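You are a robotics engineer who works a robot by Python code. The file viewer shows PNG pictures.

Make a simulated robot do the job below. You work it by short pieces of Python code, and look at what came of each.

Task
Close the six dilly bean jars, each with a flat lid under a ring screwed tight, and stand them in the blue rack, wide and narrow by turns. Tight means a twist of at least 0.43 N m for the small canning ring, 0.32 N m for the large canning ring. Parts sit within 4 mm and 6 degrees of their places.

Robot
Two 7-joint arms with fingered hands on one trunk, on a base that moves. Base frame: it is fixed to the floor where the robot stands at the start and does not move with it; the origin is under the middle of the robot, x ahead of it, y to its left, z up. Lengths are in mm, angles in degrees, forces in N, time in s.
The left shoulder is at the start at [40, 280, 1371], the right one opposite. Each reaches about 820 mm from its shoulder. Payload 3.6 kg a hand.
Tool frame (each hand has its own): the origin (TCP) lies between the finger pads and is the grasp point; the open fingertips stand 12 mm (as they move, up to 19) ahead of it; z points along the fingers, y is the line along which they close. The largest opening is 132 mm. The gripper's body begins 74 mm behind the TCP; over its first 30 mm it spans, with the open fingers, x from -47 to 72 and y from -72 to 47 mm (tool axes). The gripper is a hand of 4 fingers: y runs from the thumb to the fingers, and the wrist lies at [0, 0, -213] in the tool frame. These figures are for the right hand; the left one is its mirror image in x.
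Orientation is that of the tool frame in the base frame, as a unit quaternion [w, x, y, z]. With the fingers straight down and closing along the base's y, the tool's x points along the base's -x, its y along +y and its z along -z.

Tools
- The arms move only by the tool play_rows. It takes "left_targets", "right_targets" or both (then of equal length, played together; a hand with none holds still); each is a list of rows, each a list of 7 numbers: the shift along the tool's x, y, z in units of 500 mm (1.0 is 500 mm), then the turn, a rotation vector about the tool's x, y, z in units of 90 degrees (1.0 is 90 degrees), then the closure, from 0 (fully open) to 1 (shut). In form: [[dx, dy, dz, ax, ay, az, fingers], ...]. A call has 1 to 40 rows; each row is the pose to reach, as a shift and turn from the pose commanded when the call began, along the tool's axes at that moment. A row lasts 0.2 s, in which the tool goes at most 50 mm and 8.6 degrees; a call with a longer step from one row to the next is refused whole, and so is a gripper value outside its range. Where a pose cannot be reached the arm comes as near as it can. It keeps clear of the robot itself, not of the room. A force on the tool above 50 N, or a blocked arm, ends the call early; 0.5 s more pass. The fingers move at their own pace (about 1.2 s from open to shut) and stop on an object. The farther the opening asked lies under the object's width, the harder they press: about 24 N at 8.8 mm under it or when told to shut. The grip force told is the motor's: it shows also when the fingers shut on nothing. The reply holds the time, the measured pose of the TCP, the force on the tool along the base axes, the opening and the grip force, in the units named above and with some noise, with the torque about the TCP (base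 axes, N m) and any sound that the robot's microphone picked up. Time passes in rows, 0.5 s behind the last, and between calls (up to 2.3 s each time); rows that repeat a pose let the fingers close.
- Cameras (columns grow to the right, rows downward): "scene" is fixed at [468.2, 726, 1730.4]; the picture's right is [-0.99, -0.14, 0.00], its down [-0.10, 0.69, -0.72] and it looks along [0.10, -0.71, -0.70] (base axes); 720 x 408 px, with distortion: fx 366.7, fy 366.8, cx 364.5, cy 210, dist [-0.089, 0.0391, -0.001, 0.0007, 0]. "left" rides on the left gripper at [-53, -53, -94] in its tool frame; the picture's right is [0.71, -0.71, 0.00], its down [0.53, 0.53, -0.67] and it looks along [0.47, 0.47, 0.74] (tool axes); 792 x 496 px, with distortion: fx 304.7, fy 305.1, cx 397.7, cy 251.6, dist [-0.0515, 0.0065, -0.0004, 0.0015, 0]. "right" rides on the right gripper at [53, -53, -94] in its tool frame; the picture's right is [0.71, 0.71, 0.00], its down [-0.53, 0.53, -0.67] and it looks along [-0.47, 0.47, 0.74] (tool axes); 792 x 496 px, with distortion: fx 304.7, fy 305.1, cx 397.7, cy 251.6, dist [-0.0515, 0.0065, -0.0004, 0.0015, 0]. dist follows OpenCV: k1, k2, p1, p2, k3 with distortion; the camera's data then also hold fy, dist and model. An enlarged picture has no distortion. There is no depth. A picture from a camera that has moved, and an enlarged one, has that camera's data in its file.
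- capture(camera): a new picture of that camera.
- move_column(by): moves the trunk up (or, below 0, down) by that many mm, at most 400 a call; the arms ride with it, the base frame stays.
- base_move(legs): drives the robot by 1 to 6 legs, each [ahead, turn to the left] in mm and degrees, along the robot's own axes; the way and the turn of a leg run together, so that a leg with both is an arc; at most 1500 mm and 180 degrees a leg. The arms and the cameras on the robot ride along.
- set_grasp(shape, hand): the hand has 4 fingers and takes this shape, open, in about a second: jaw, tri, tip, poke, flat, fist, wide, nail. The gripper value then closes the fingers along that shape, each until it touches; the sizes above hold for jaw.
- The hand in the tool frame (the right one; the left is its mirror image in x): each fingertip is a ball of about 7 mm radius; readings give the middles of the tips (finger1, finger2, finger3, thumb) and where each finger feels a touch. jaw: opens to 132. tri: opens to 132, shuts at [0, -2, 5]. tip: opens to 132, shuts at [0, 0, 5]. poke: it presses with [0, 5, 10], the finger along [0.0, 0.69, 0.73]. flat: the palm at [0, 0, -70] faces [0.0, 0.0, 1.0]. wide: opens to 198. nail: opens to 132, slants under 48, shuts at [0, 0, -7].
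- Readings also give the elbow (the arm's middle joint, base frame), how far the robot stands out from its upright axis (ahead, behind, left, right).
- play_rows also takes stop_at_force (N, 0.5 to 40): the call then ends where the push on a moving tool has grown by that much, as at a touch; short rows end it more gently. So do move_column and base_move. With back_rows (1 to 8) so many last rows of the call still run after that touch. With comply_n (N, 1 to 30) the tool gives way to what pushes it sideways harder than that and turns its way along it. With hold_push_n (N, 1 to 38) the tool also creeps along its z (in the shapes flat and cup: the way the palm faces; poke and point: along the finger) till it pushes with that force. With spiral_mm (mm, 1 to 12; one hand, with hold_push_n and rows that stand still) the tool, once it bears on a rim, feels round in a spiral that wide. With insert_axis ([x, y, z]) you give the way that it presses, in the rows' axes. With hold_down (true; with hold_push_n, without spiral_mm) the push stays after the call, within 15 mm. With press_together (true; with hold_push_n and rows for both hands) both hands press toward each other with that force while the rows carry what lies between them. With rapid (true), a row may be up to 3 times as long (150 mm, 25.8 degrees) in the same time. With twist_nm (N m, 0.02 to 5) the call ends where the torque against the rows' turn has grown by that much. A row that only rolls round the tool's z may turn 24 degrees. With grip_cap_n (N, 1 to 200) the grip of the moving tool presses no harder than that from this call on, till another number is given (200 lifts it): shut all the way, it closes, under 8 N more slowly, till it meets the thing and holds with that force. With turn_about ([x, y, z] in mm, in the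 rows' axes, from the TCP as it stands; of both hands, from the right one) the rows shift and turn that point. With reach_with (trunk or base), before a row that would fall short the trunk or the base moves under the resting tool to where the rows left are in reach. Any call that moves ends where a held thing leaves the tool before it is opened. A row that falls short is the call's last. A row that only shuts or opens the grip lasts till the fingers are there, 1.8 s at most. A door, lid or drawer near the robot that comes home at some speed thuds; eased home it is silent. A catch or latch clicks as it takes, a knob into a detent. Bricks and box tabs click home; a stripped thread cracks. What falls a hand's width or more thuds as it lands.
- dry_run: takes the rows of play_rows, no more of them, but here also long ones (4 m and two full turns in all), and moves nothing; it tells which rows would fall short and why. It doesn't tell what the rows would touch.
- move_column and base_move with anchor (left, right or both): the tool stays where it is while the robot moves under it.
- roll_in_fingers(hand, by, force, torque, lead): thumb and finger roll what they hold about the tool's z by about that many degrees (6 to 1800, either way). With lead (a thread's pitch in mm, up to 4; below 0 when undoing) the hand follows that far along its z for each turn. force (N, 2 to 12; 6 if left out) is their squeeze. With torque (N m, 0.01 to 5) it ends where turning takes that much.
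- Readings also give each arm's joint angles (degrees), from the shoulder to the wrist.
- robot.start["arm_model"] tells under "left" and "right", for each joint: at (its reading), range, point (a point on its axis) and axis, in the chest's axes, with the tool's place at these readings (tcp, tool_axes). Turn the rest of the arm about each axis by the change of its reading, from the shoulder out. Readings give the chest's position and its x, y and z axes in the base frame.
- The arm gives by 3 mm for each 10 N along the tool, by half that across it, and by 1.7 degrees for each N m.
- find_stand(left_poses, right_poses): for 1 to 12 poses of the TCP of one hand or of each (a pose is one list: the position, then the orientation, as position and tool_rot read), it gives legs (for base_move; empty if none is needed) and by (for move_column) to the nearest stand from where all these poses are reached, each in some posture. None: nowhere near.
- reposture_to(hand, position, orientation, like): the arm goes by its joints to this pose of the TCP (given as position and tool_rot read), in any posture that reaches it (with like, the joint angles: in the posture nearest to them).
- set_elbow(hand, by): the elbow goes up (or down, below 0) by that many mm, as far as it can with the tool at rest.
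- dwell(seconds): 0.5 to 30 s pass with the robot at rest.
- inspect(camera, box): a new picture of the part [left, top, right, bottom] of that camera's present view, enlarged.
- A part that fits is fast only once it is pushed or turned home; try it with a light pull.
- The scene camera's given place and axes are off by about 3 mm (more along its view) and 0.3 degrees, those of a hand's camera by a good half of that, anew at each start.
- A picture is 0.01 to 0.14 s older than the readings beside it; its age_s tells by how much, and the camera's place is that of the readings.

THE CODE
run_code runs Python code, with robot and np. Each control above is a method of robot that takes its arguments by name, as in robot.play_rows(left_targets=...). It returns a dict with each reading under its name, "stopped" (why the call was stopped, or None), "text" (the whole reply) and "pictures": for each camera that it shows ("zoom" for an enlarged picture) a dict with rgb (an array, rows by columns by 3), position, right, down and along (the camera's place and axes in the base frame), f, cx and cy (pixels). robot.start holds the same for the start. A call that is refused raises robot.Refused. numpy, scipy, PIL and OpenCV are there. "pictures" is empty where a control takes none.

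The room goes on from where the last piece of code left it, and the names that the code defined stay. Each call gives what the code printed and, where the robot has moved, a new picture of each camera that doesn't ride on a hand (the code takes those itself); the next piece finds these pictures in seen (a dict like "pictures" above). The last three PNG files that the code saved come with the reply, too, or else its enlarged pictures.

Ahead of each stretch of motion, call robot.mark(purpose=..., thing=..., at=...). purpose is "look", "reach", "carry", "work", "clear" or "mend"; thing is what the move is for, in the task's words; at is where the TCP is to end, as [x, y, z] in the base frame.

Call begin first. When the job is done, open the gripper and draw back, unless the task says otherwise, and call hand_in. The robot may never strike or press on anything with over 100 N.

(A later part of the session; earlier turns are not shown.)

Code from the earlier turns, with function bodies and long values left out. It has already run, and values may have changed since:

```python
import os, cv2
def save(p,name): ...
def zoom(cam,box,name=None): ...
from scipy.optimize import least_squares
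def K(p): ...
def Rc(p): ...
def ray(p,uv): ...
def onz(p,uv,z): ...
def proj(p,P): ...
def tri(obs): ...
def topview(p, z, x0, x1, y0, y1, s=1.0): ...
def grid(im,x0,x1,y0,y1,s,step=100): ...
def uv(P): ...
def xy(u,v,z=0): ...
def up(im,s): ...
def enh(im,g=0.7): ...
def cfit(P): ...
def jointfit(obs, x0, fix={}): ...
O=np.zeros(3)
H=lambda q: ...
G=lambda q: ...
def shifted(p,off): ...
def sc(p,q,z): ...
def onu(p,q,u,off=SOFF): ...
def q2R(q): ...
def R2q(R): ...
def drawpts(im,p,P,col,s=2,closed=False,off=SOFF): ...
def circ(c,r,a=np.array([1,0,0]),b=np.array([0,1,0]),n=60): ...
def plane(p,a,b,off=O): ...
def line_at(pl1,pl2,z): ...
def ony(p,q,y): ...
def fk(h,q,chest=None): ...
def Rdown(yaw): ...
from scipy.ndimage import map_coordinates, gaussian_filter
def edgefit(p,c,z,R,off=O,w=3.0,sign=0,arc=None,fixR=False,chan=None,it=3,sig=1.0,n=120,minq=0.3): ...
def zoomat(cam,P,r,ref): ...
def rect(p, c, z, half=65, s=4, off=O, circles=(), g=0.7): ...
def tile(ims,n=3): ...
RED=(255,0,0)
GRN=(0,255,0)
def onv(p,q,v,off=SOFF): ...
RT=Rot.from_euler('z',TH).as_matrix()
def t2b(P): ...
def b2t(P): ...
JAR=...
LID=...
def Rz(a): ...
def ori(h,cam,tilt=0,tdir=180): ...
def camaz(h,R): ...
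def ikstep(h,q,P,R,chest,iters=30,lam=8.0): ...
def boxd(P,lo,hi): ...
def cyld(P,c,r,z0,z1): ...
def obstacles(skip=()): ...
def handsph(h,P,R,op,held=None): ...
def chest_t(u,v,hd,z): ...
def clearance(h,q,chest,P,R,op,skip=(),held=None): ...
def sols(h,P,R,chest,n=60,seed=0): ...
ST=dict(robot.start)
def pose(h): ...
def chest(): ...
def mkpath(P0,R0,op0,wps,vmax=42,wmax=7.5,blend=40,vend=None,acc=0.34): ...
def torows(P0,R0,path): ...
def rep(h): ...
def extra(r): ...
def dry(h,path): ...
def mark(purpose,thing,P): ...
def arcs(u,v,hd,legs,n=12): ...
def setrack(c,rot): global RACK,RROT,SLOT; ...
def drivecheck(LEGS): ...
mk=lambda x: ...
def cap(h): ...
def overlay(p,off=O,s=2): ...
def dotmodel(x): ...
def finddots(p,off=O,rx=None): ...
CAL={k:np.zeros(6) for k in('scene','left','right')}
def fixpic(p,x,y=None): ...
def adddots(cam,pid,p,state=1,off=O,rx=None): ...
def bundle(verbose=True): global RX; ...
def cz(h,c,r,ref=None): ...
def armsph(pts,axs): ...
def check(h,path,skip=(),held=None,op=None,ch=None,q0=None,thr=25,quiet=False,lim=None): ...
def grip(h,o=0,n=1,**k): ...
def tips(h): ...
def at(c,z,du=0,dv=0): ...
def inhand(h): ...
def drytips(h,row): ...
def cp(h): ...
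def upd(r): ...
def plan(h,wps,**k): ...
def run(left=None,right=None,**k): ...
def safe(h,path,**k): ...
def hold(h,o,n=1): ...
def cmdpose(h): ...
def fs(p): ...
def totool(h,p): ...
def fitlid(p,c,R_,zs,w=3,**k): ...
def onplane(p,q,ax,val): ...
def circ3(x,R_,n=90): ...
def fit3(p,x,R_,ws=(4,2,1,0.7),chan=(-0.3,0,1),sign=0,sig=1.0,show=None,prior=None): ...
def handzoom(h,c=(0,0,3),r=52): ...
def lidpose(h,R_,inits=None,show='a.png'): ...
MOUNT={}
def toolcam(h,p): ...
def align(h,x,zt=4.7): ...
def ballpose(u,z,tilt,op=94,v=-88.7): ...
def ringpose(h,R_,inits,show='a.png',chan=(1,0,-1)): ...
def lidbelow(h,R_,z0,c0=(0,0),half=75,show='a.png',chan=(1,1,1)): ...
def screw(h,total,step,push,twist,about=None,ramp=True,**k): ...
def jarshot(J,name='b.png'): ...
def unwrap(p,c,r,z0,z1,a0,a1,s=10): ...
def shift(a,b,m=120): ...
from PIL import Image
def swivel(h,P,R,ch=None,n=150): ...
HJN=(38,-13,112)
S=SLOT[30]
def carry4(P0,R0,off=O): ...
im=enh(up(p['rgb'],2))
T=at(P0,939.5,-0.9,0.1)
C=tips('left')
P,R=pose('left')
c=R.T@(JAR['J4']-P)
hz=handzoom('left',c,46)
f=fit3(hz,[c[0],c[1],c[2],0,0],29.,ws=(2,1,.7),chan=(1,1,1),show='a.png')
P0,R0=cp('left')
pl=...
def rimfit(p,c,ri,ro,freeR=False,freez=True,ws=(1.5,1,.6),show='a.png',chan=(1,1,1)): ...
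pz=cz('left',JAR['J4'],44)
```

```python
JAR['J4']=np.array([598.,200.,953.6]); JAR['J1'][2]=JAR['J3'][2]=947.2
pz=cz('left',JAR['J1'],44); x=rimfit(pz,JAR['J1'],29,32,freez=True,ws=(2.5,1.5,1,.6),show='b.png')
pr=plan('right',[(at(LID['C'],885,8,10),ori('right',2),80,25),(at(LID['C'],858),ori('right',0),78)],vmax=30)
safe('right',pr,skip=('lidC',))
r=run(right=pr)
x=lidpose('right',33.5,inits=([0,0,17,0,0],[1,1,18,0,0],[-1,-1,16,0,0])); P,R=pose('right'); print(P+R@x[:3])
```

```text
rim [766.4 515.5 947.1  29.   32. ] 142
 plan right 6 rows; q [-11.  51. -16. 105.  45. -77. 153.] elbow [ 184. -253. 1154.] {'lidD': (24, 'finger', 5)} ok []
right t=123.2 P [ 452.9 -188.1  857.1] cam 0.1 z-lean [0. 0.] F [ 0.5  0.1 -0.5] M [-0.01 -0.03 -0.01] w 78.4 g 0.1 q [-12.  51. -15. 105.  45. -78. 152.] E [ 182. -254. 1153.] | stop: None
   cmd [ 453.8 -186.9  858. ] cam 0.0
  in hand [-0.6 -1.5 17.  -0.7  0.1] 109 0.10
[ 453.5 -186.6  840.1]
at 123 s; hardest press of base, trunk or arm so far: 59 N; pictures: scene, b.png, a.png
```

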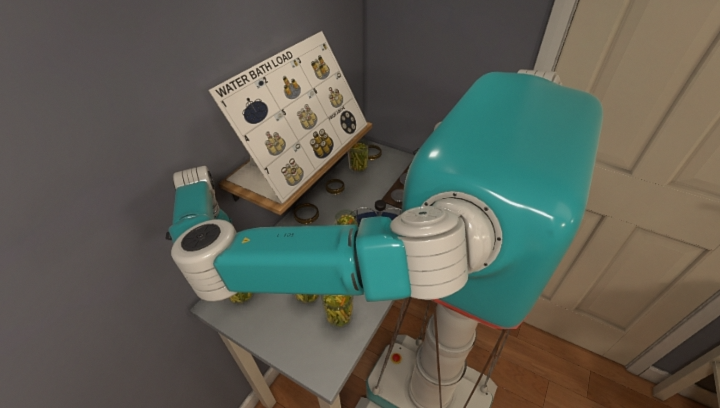

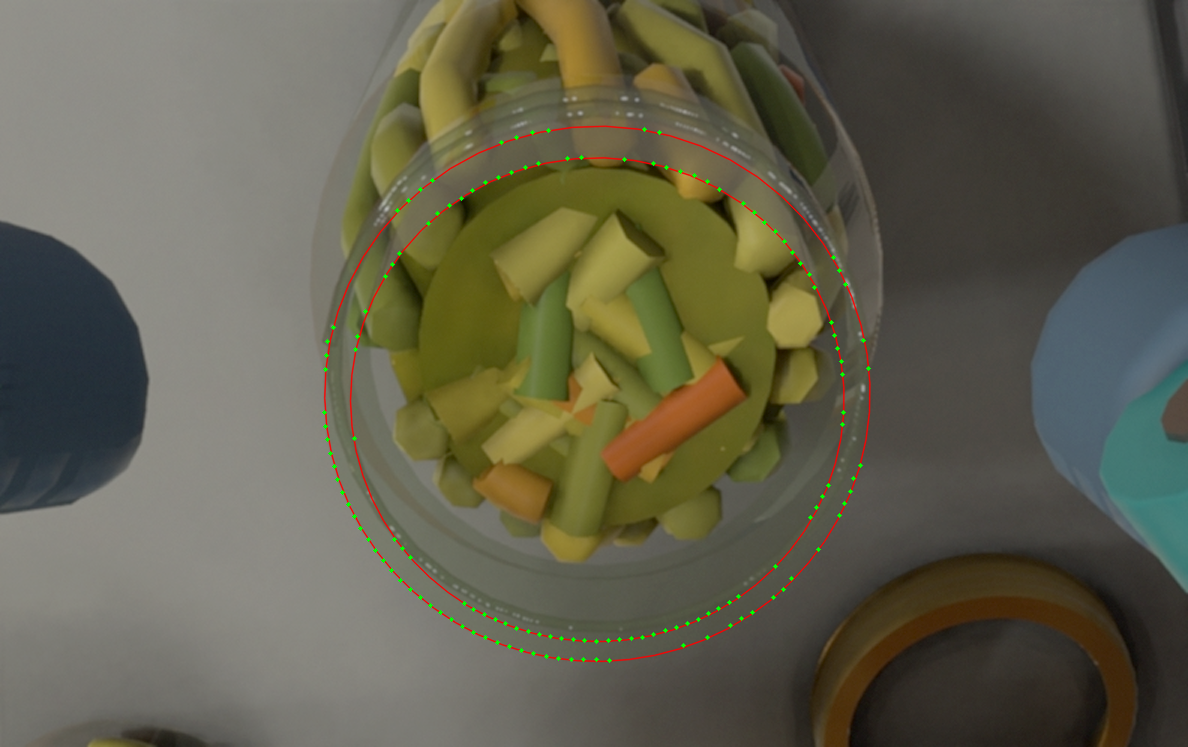

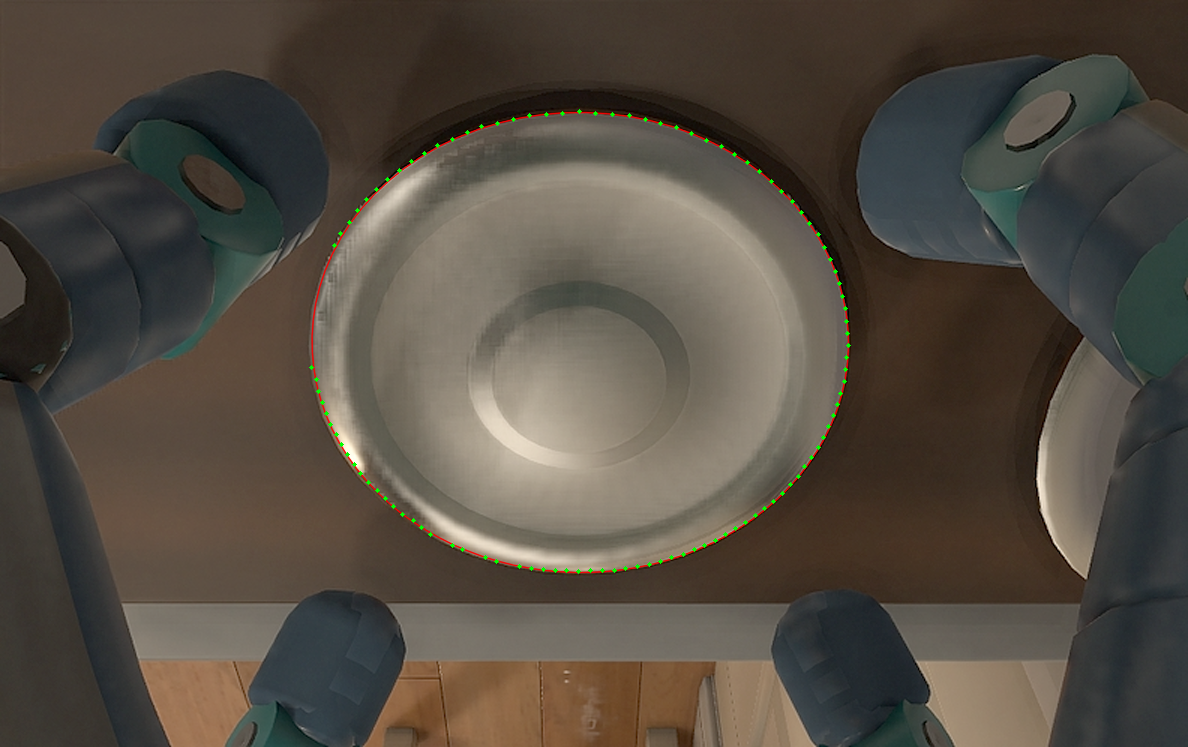

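```python
JAR['J1']=np.array([766.4,515.5,947.2])
P0,R0=cp('right'); xx=x.copy(); xx[3:]=0; T,Rt=align('right',xx,2.9); T[:2]=(T[:2]+LID['C'][:2])/2; print(T)
pr=plan('right',[(T,Rt,78)],vmax=8)
r=run(right=pr)
x=lidpose('right',33.5); P,R=pose('right'); print(P+R@x[:3]); print(ST['right_fingertips'])
```

```text
[ 454.  -186.2  843.9]
right t=124.4 P [ 454.6 -186.6  844.5] cam 0.1 z-lean [0. 0.] F [-0.4 -0.5 -0.4] M [ 0.05 -0.04 -0.01] w 78.4 g 0.0 q [-11.  49. -16. 103.  44. -76. 152.] E [ 185. -249. 1146.] | stop: None
   cmd [ 454.  -186.3  844. ] cam 0.0
  in hand [-0.7  0.   3.3 -0.1  0. ] 110 0.06
[ 454.1 -186.2  841.2]
[[46.3, 0.4, 4.9], [-0.1, 46.1, 4.1], [-46.1, -0.1, 5.0], [0.4, -45.8, 4.6]]
at 124 s; hardest press of base, trunk or arm so far: 59 N; pictures: scene, a.png
```

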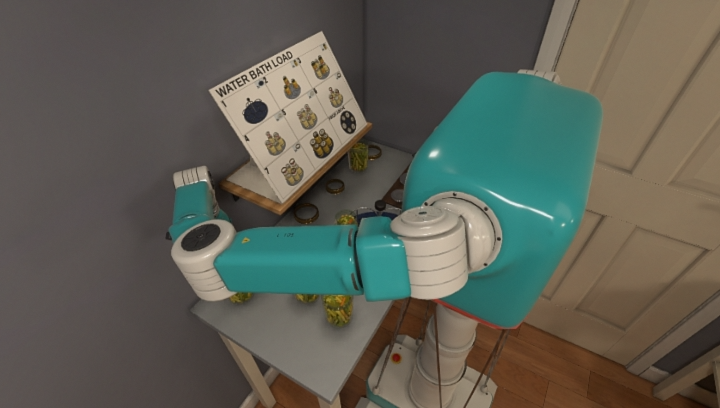

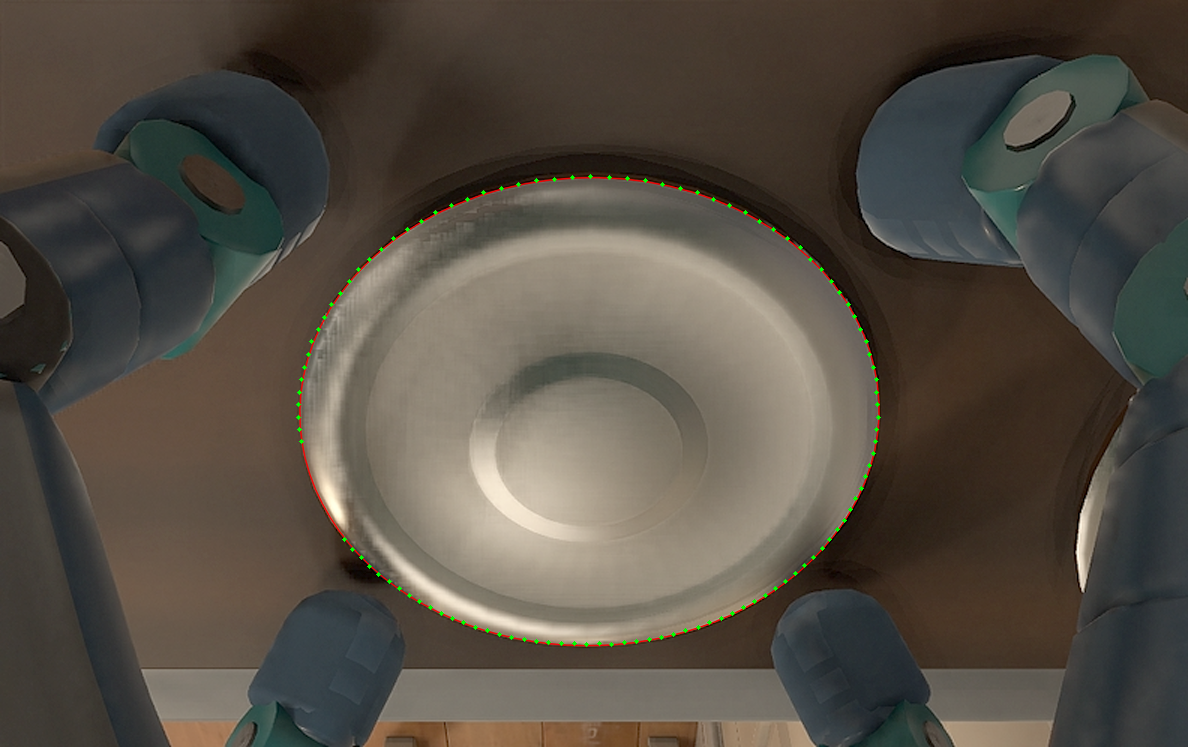

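```python
r=grip('right',grip_cap_n=2)
x=lidpose('right',33.5)
```

```text
right t=125.5 P [ 454.5 -186.6  844.6] cam 0.1 z-lean [0. 0.] F [-0.4 -0.5 -0.2] M [ 0.    0.02 -0.02] w 63.0 g 1.8 q [-11.  50. -16. 103.  44. -76. 152.] E [ 185. -246. 1147.] | stop: None
  extra: {'left_mean force': [0.17, 0.13, -0.04], 'right_mean force': [-0.01, -0.05, -0.05], 'right_touch': [[33.2, 0.9, 5.0], [-0.7, 34.2, 4.8], [-34.6, 0.9, 4.5], [0.3, -32.5, 4.9]]}
  tips [[38.0, -0.5, 5.0], [-0.1, 39.5, 4.6], [-39.0, -0.2, 4.5], [-0.1, -38.1, 5.1]] centre [-0.5  0.7] R-7 31.7 world [ 453.6 -186.7  844.6]
  in hand [-0.9  1.4  4.  -0.4 -0.5] 92 0.10
at 126 s; hardest press of base, trunk or arm so far: 59 N; pictures: scene, a.png
```

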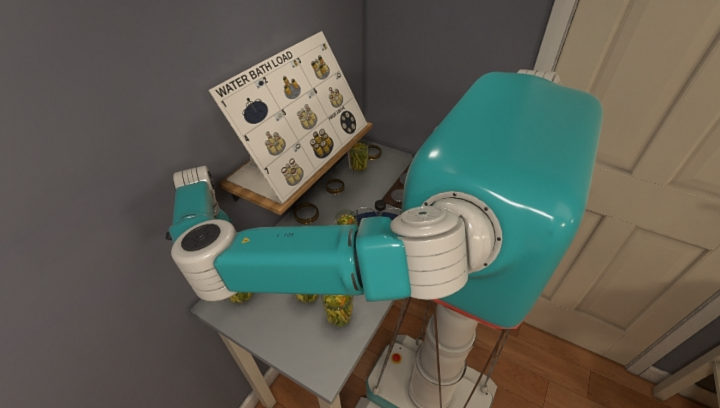

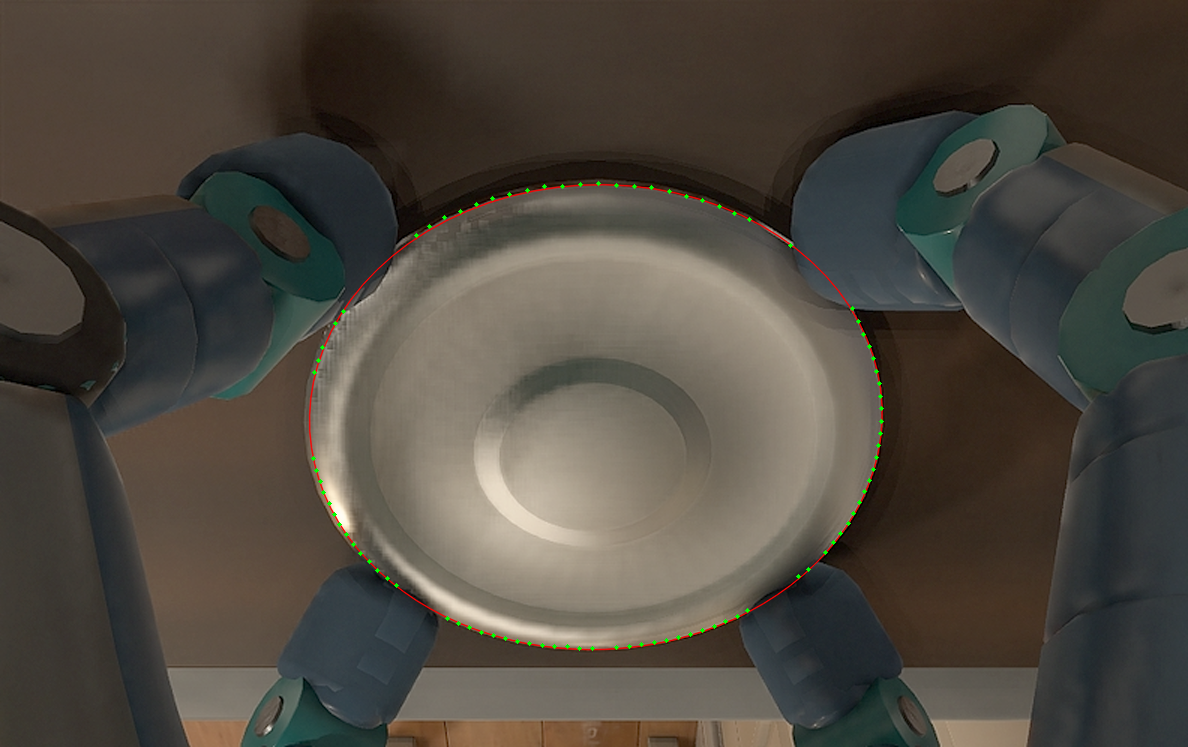

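```python
P0,R0=cp('right')
mark('carry','small flat lid',at(JAR['J4'],957))
r=run(right=plan('right',[(at(P0,866),R0,0)],vmax=12,acc=0.25))
x=lidpose('right',33.5)
```

```text
right t=127.0 P [ 456.1 -187.2  867.3] cam 0.1 z-lean [0. 0.] F [ 0.1 -0.3  0.6] M [-0.03  0.03  0.  ] w 63.1 g 2.5 q [-11.  52. -15. 107.  45. -79. 154.] E [ 186. -256. 1160.] | stop: None
   cmd [ 454.  -186.2  866. ] cam 0.0
  extra: {'right_touch': [[32.5, 1.1, 5.7], [-1.4, 33.9, 4.9], [-34.1, 0.1, 4.7], [-0.1, -32.5, 5.3]]}
  in hand [-0.8  1.2  4.  -0.8 -0.2] 79 0.11
at 127 s; hardest press of base, trunk or arm so far: 59 N; pictures: scene, a.png
```

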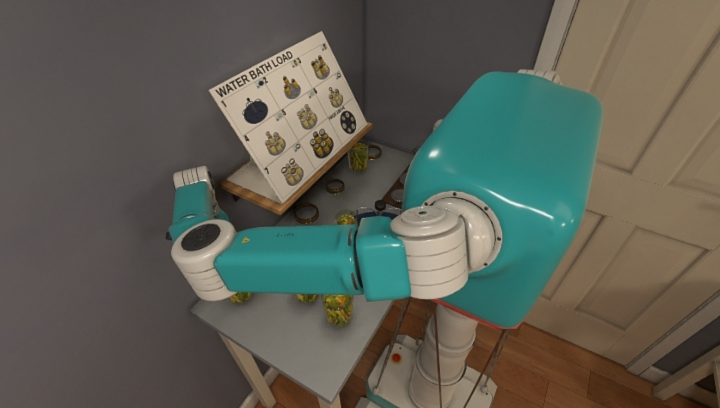

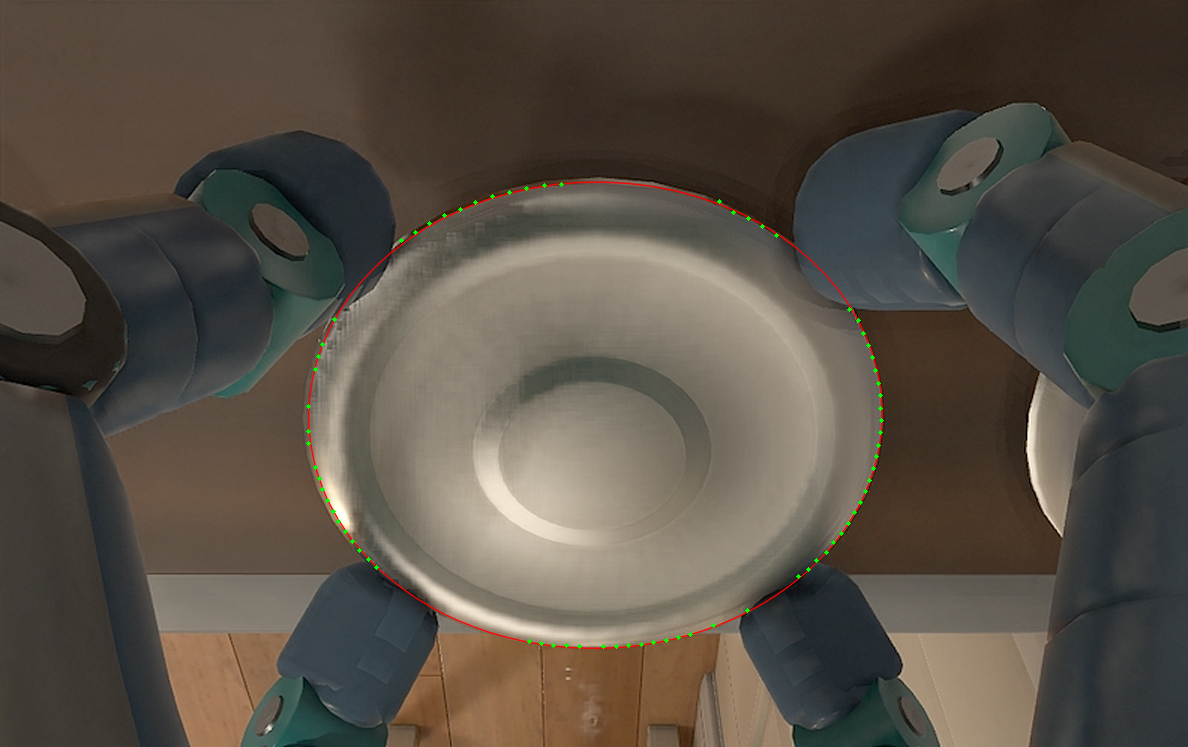

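```python
LC=LID.pop('C'); IH=np.array([-0.6,0.8,0]); J=JAR['J4']
P0,R0=cp('right'); Rf=ori('right',82)
pr=plan('right',[(np.array([500,-120,895.]),ori('right',20),0,40),(np.array([570,10,945.]),ori('right',62),0,60),(np.array([594,120,976.]),ori('right',80),0,40),(at(J,973)-Rf@IH,Rf,0)],vmax=36,acc=0.25)
safe('right',pr,held=(34,2,6),op=67,thr=40,lim={'J4':5})
r=run(right=pr)
x=lidpose('right',33.5,show='b.png')
pz=cz('right',J,44); im=enh(up(pz['rgb'],1.5))
for rr in (29,32): drawpts(im,pz,circ(t2b(J),rr),RED,1.5,True,O)
Image.fromarray(im).save('a.png')
```

```text
plan right 17 rows; q [  44.   16.  -53.   91.   46. -101.  118.] elbow [ 458.  -50. 1152.] {'shelf': (18, 'neck', 16), 'card': (25, 'neck', 16), 'table': (36, 'finger', 0), 'knob': (23, 'finger', 14), 'rack': (38, 'finger', 6), 'J2': (20, 'finger', 16), 'J4': (4, 'finger', 15), 'lidB': (34, 'finger', 2), 'lidD': (24, 'finger', 1), 'lidE': (39, 'finger', 0)} BAD [('J4', 'finger', 5, 14), ('J4', 'finger', 4, 15), ('J4', 'finger', 4, 16)]
Traceback (most recent call last):
  File "code100", line 5, in <module>
    safe('right',pr,held=(34,2,6),op=67,thr=40,lim={'J4':5})
    ~~~~^^^^^^^^^^^^^^^^^^^^^^^^^^^^^^^^^^^^^^^^^^^^^^^^^^^^
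  File "code33", line 28, in safe
    if check.bad: raise RuntimeError('clearance')
                  ^^^^^^^^^^^^^^^^^^^^^^^^^^^^^^^
RuntimeError: clearance
at 127 s; hardest press of base, trunk or arm so far: 59 N; pictures: none, as the robot has not moved
```

```python
pr=plan('right',[(np.array([500,-120,895.]),ori('right',20),0,40),(np.array([570,10,948.]),ori('right',62),0,60),(np.array([594,110,982.]),ori('right',80),0,40),(at(J,978)-Rf@IH,Rf,0)],vmax=36,acc=0.25)
safe('right',pr,held=(34,2,6),op=67,thr=25)
r=run(right=pr)
x=lidpose('right',33.5,show='b.png')
pz=cz('right',J,44); im=enh(up(pz['rgb'],1.5))
for rr in (29,32): drawpts(im,pz,circ(t2b(J),rr),RED,1.5,True,O)
Image.fromarray(im).save('a.png')
```

```text
plan right 17 rows; q [  45.   16.  -53.   92.   46. -101.  118.] elbow [ 459.  -50. 1153.] {'shelf': (20, 'neck', 16), 'knob': (24, 'finger', 14), 'J2': (23, 'finger', 16), 'J4': (9, 'finger', 16), 'lidD': (24, 'finger', 1)} ok []
right t=130.8 P [597.9 202.2 978.1] cam 81.8 z-lean [0.1 0.2] F [-0.1  0.6 -0.1] M [-0.03  0.01 -0.01] w 63.1 g 1.7 q [  44.   16.  -52.   92.   46. -102.  119.] E [ 457.  -51. 1151.] | stop: None
   cmd [598. 201. 978.] cam 82.0
  extra: {'right_touch': [[33.2, 0.7, 4.6], [-0.8, 34.1, 5.0], [-34.6, -0.1, 4.9], [-0.6, -32.1, 5.1]]}
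  in hand [-0.6  0.6  3.2 -0.4  0.2] 87 0.06
at 131 s; hardest press of base, trunk or arm so far: 59 N; pictures: scene, b.png, a.png
```

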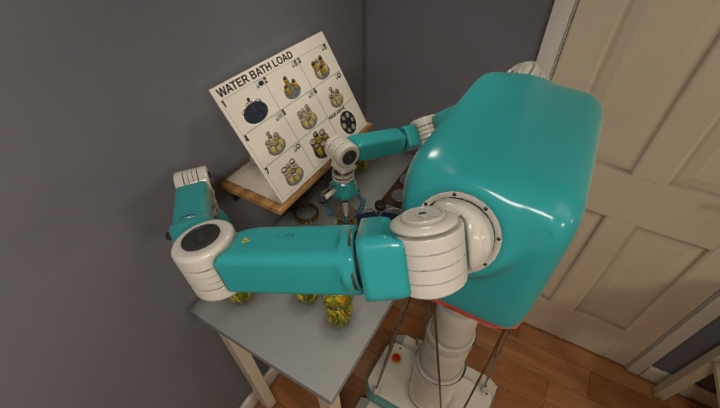

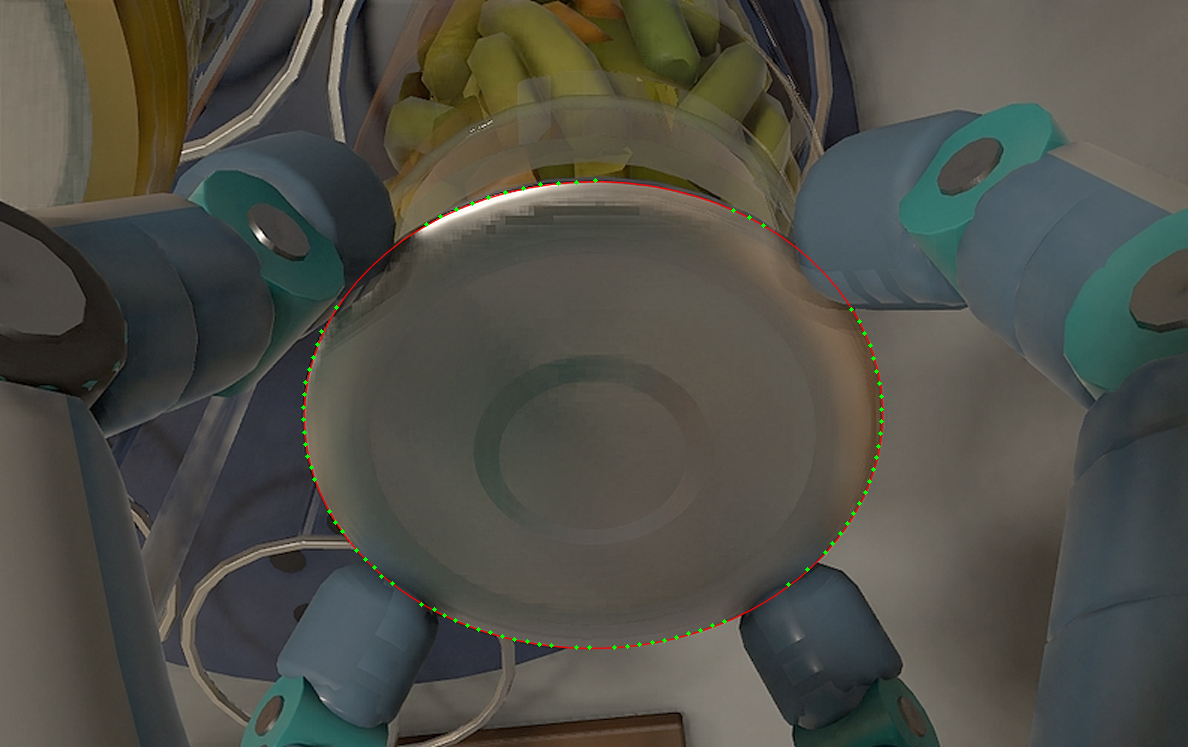

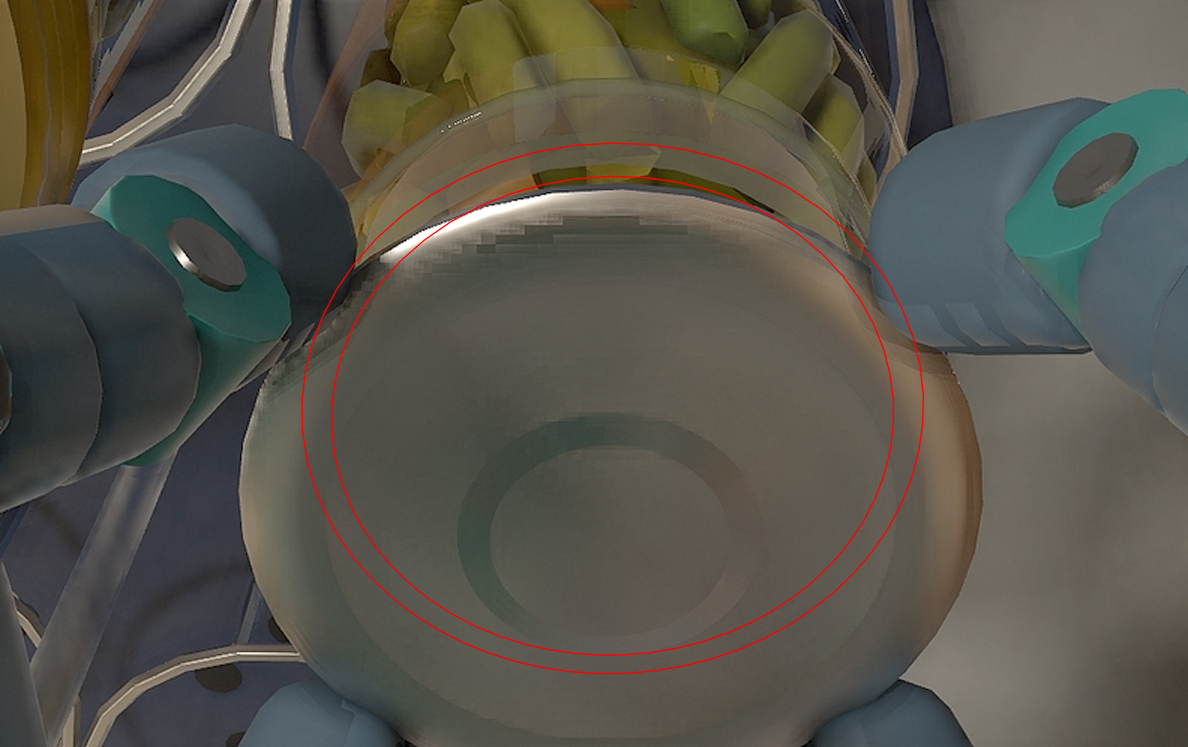

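```python
def rimbelow(h,J,ri,ro,lid=None,show='a.png',ws=(1.6,1,.6),half=70):
    """near arc of a jar's rim under a held lid; returns the rim's centre in tool axes"""
    P,R=pose(h); c=R.T@(J-P); hz=handzoom(h,(c[0],c[1],c[2]),ro+12); g=gaussian_filter(hz['rgb'].astype(float).sum(2),1.2)
    a0=-45 if h=='right' else -135; n=90; t=np.radians(np.linspace(a0-half,a0+half,n)); d=np.c_[np.cos(t),np.sin(t),0*t]
    for w in ws:
        Es=[]
        for r_ in (ri,ro):
            rs=np.arange(-w,w+.01,.04); Pp=c+d[:,None]*(r_+rs)[None,:,None]; q=proj(hz,Pp.reshape(-1,3))
            dd=np.abs(np.gradient(map_coordinates(g,[q[:,1],q[:,0]],order=3,mode='nearest').reshape(n,-1),axis=1))
            if lid is not None: dd[(np.linalg.norm(onz(hz,q,lid[0][2]+1)[:,:2]-lid[0][:2],axis=1)<lid[1]+0.8).reshape(n,-1)]=0
            j=dd.argmax(1); ok=(j>0)&(j<len(rs)-1)&(dd.max(1)>0.05); Es.append(q.reshape(n,-1,2)[np.arange(n),j][ok])
        f=lambda y:np.concatenate([np.linalg.norm(np.atleast_2d(onz(hz,E,c[2]))[:,:2]-y,axis=1)-r_ for E,r_ in zip(Es,(ri,ro)) if len(E)])
        s=least_squares(f,c[:2],loss='cauchy',f_scale=0.12); c[:2]=s.x
    inl=np.abs(s.fun)<0.2; im=enh(up(hz['rgb'],1.5))
    for r_ in (ri,ro): drawpts(im,hz,circ(c,r_),RED,1.5,True,O)
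    for e in np.vstack(Es)[inl]: cv2.circle(im,(int(e[0]*1.5),int(e[1]*1.5)),2,GRN,-1)
    Image.fromarray(im).save(show); print('  rim in hand',c,inl.sum(),'world',P+R@c); return c
c=rimbelow('right',J,29,32,lid=(x[:3],33.5))
```

```text
rim in hand [-2.1  2.4 24.5] 76 world [597.7 199.1 953.6]
at 131 s; hardest press of base, trunk or arm so far: 59 N; pictures: a.png
```

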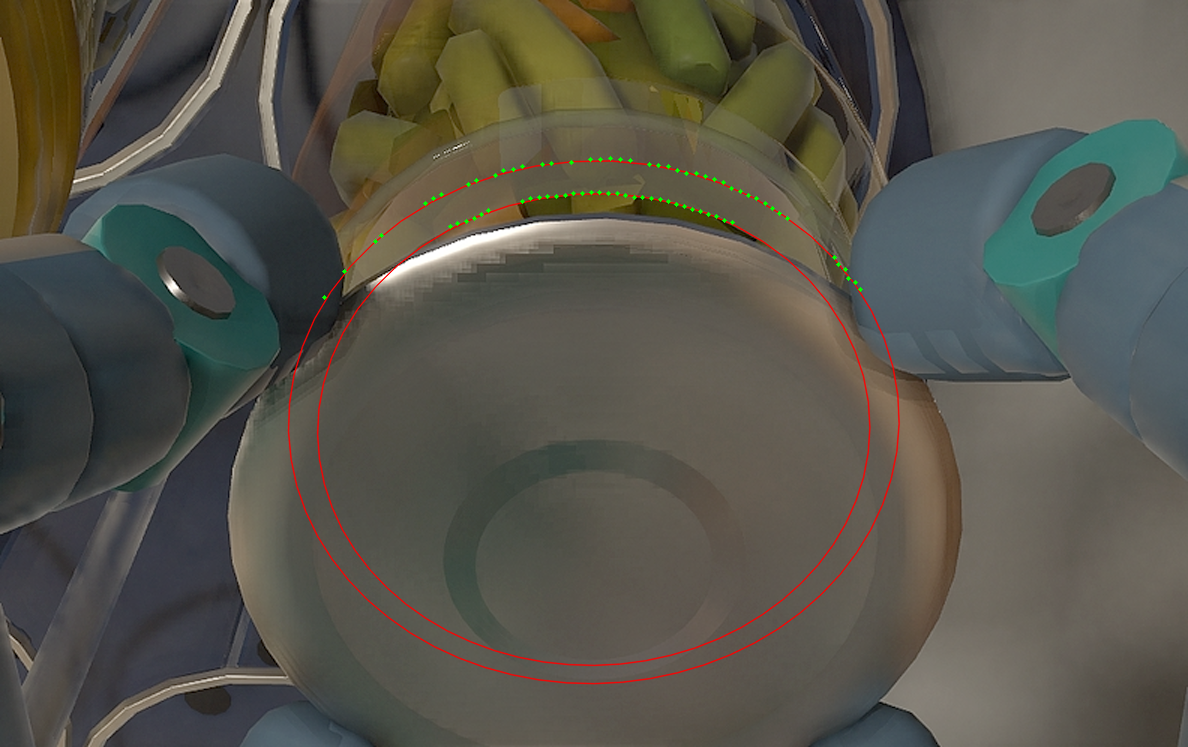

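```python
def avgpose(h,n=8,verbose=False):
    Ps=[];Rs=[]
    for i in range(n):
        p=cap(h); Rw=RT.T@Rc(p); Rm=np.array([MOUNT[h]['right'],MOUNT[h]['down'],MOUNT[h]['along']]).T; Rt=Rw@np.linalg.inv(Rm)
        Ps.append(b2t(np.array(p['position']))-Rt@np.array(MOUNT[h]['position'])); Rs.append(Rt)
    Ps=np.array(Ps); u_,s_,vt=np.linalg.svd(np.mean(Rs,0))
    if verbose: print(Ps,Ps.std(0))
    return Ps.mean(0),u_@vt
Pm,Rm_=avgpose('right',8,True); print(Pm,cp('right')[0],pose('right')[0])
```

```text
[[598.  203.7 976.7]
 [598.  203.7 976.7]
 [598.  203.7 976.7]
 [598.  203.7 976.7]
 [598.  203.7 976.7]
 [598.  203.7 976.7]
 [598.  203.7 976.7]
 [598.  203.7 976.7]] [0. 0. 0.]
[598.  203.7 976.7] [598. 201. 978.] [597.9 202.2 978.1]
at 131 s; hardest press of base, trunk or arm so far: 59 N; pictures: none, as the robot has not moved
```

```python
P0,R0=cp('right'); d=R0@np.r_[c[:2]-x[:2],0]; print(d)
T=at(P0+d*0.85,965)
r=run(right=plan('right',[(T,R0,0)],vmax=8))
x=lidpose('right',33.5,show='b.png'); c=rimbelow('right',J,29,32,lid=(x[:3],33.5)); print(R0@(c-x[:3]))
```

```text
[-0.1 -2.3  0. ]
right t=131.9 P [598.6 198.5 966.1] cam 81.8 z-lean [0.1 0.2] F [-0.4  1.2 -0.1] M [ 0.02  0.01 -0.04] w 63.1 g 1.4 q [  43.   16.  -53.   91.   45. -100.  118.] E [ 456.  -50. 1149.] | stop: None
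   cmd [597.8 199.  965. ] cam 82.0
  extra: {'right_touch': [[33.5, 0.7, 4.7], [-1.6, 33.9, 5.7], [-33.1, 0.1, 5.2], [0.2, -33.2, 5.4]]}
  in hand [-0.6  0.6  3.2 -0.4  0.3] 86 0.06
  rim in hand [ 2.  -2.3 12.5] 53 world [598.9 201.6 953.6]
[ 0.4  3.9 -9.3]
at 132 s; hardest press of base, trunk or arm so far: 59 N; pictures: scene, b.png, a.png
```

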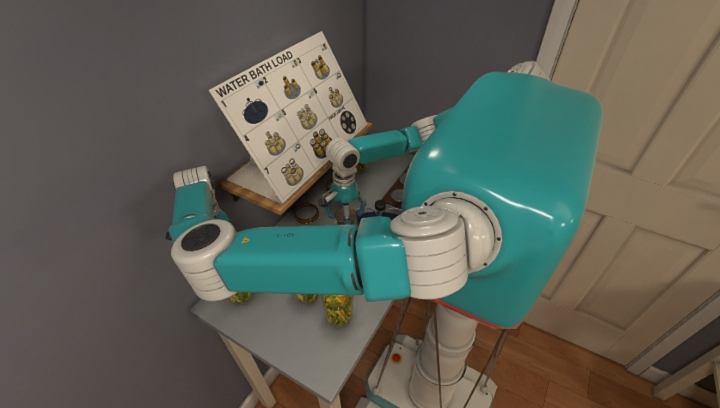

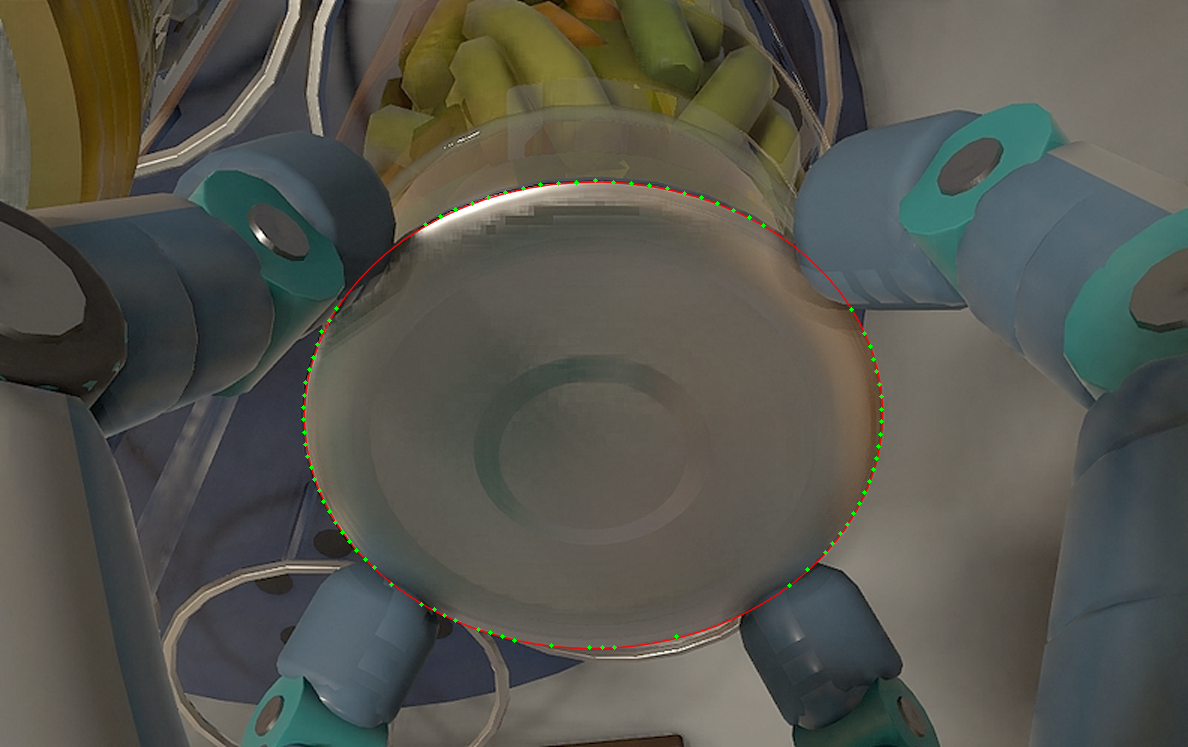

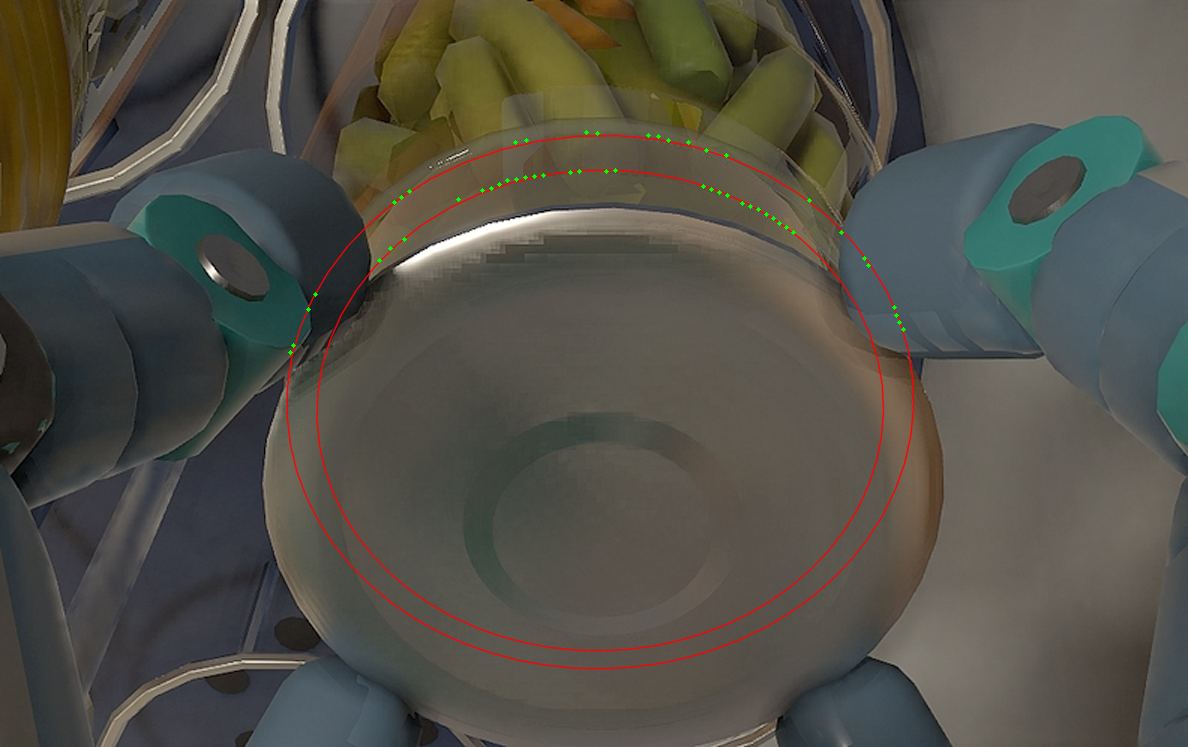

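```python
P,R=pose('right'); Jx=P+R@np.array([-0.1,-0.2,12.5])
c=rimbelow('right',Jx,20,32,lid=(x[:3],33.5),ws=(.8,.6),half=45); d=R0@np.r_[c[:2]-x[:2],0]; print(d)
P0,R0=cp('right'); T=at(P0+np.clip(d,-1,1)*0.8,956.7)
r=run(right=plan('right',[(T,R0,0)],vmax=4))
x=lidpose('right',33.5,show='b.png')
```

```text
rim in hand [-0.6 -0.5 12.5] 62 world [597.9 198.6 953.6]
[-0.7  0.9  0. ]
right t=133.1 P [597.5 200.3 958.4] cam 81.8 z-lean [-0.   0.3] F [0.1 0.  1.6] M [-0.01  0.02  0.04] w 63.3 g 1.8 q [ 43.  16. -54.  90.  44. -99. 117.] E [ 452.  -50. 1146.] | stop: None
   cmd [597.2 199.6 957. ] cam 82.0
  extra: {'right_touch': [[32.7, 0.7, 5.2], [-0.5, 33.9, 5.7], [-34.3, -0.3, 5.8], [-0.5, -32.8, 4.6]]}
  in hand [-0.6  0.6  2.4 -0.2 -0.2] 95 0.06
at 133 s; hardest press of base, trunk or arm so far: 59 N; pictures: scene, a.png, b.png
```

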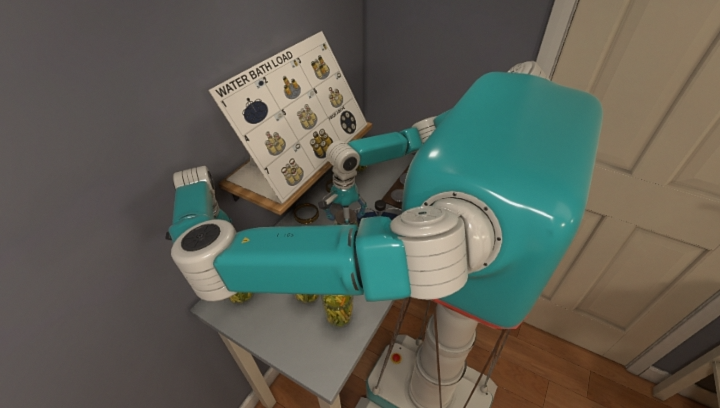

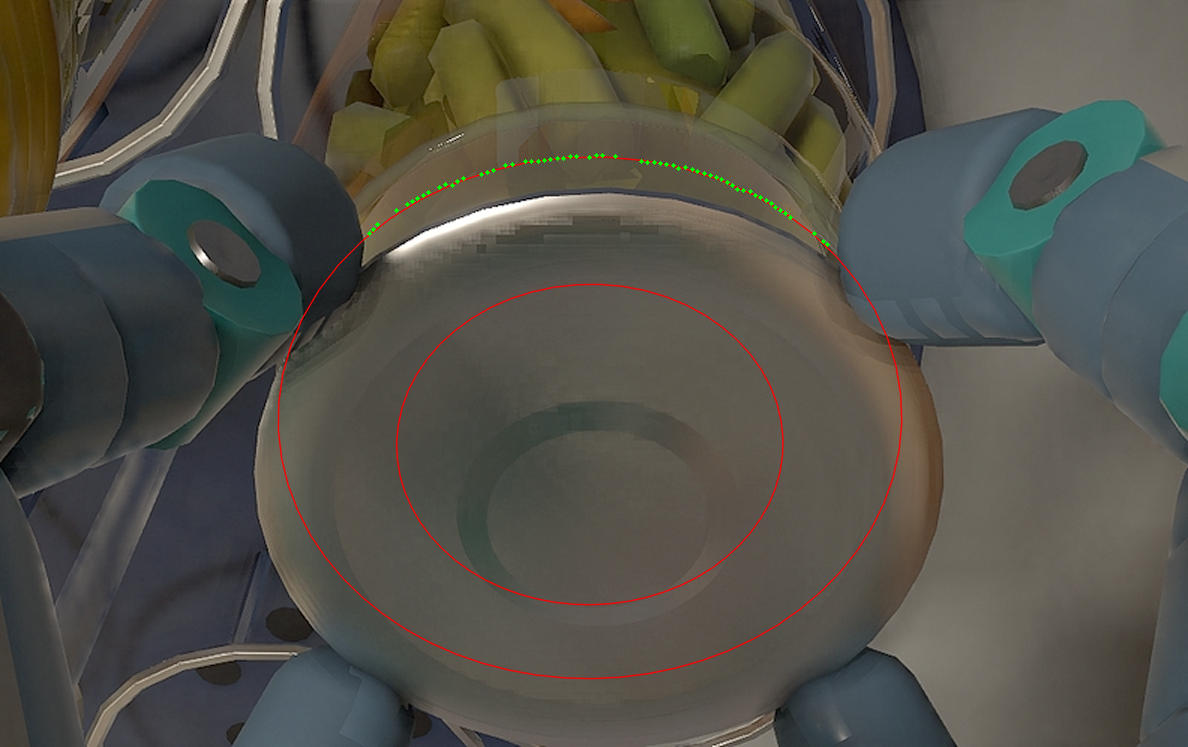

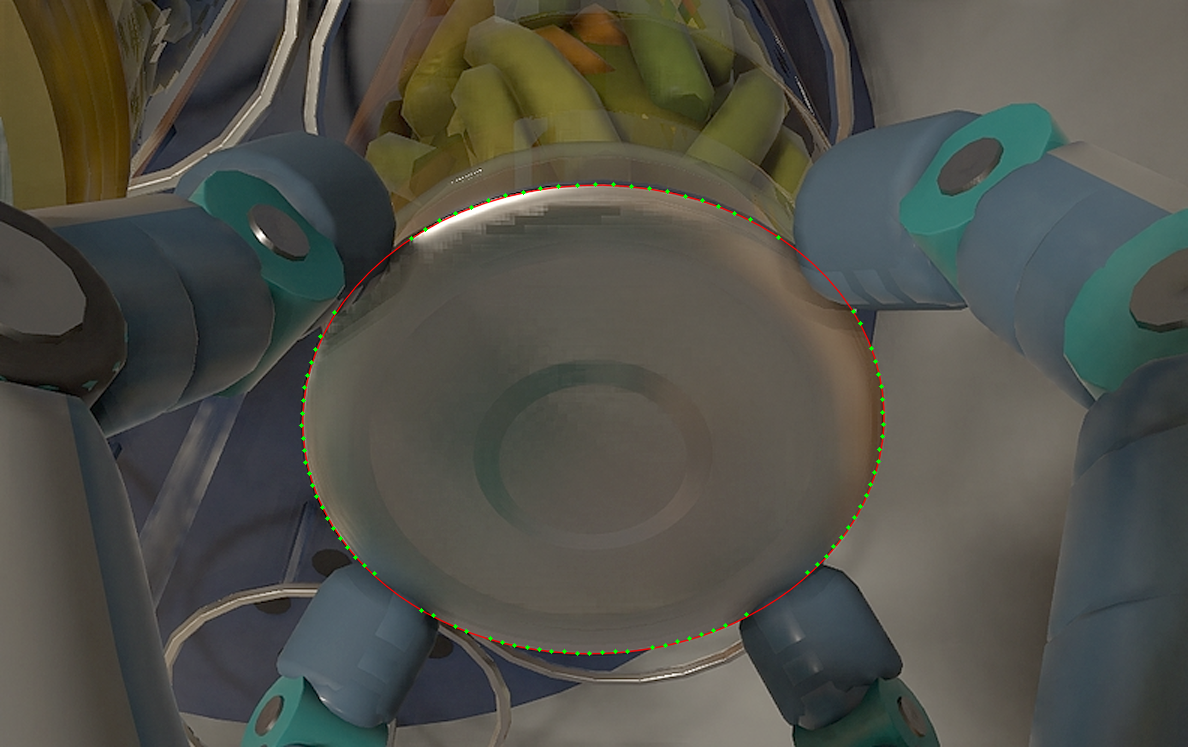

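```python
P0,R0=cp('right')
mark('clear','small flat lid',at(P0,985))
r=run(right=[(P0,R0,80)])
x=lidpose('right',33.5,show='b.png'); P,R=pose('right'); print('lid at',P+R@x[:3])
JAR['J4']=np.array([597.6,199.4,955.])
P0,R0=cp('right')
pr=plan('right',[(at(P0,985),R0,80,12),(np.array([590,80,995.]),ori('right',105),90,50),(np.array([595,-110,1012.]),ori('right',150),100,60),(np.array([690,-172,1020.]),ori('right',170),104,40),(at(JAR['J6'],1020),ori('right',180),106)])
safe('right',pr,skip=('J4',),thr=40)
mark('reach','wide dilly bean jar',at(JAR['J6'],923))
r=run(right=pr)
p=cap('right'); Image.fromarray(overlay(fixpic(p,CAL['right']))).save('a.png')
```

```text
right t=134.2 P [597.6 200.6 956.4] cam 81.8 z-lean [-0.   0.3] F [-0.4 -0.9  0. ] M [0.03 0.01 0.  ] w 79.1 g 0.1 q [ 43.  16. -54.  90.  44. -99. 117.] E [ 452.  -51. 1141.] | stop: None
   cmd [597.2 199.7 957. ] cam 82.0
  extra: {'left_mean force': [-0.24, -0.2, 0.12], 'right_mean force': [0.04, -0.23, 0.7]}
  in hand [-0.6  0.4  1.5 -0.2 -0.2] 107 0.06
lid at [597.4 199.9 954.9]
 plan right 17 rows; q [ 60.  44. -52.  43.  72. -83. -40.] elbow [ 488. -171. 1278.] {'shelf': (13, 'palm', 9), 'card': (24, 'neck', 0), 'backwall': (35, 'finger', 16), 'rightwall': (34, 'elbow', 10), 'knob': (17, 'finger', 3), 'J2': (13, 'finger', 0)} ok []
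right t=138.2 P [ 773.4 -172.7 1021.8] cam -179.9 z-lean [-0.1  0.2] F [ 0.2  1.5 -0.2] M [-0.02 -0.01  0.02] w 104.6 g 0.1 q [ 59.  45. -50.  44.  72. -84. -39.] E [ 487. -173. 1276.] | stop: None
   cmd [ 774.4 -171.8 1020. ] cam -180.0
at 138 s; hardest press of base, trunk or arm so far: 59 N; pictures: scene, b.png, a.png
```

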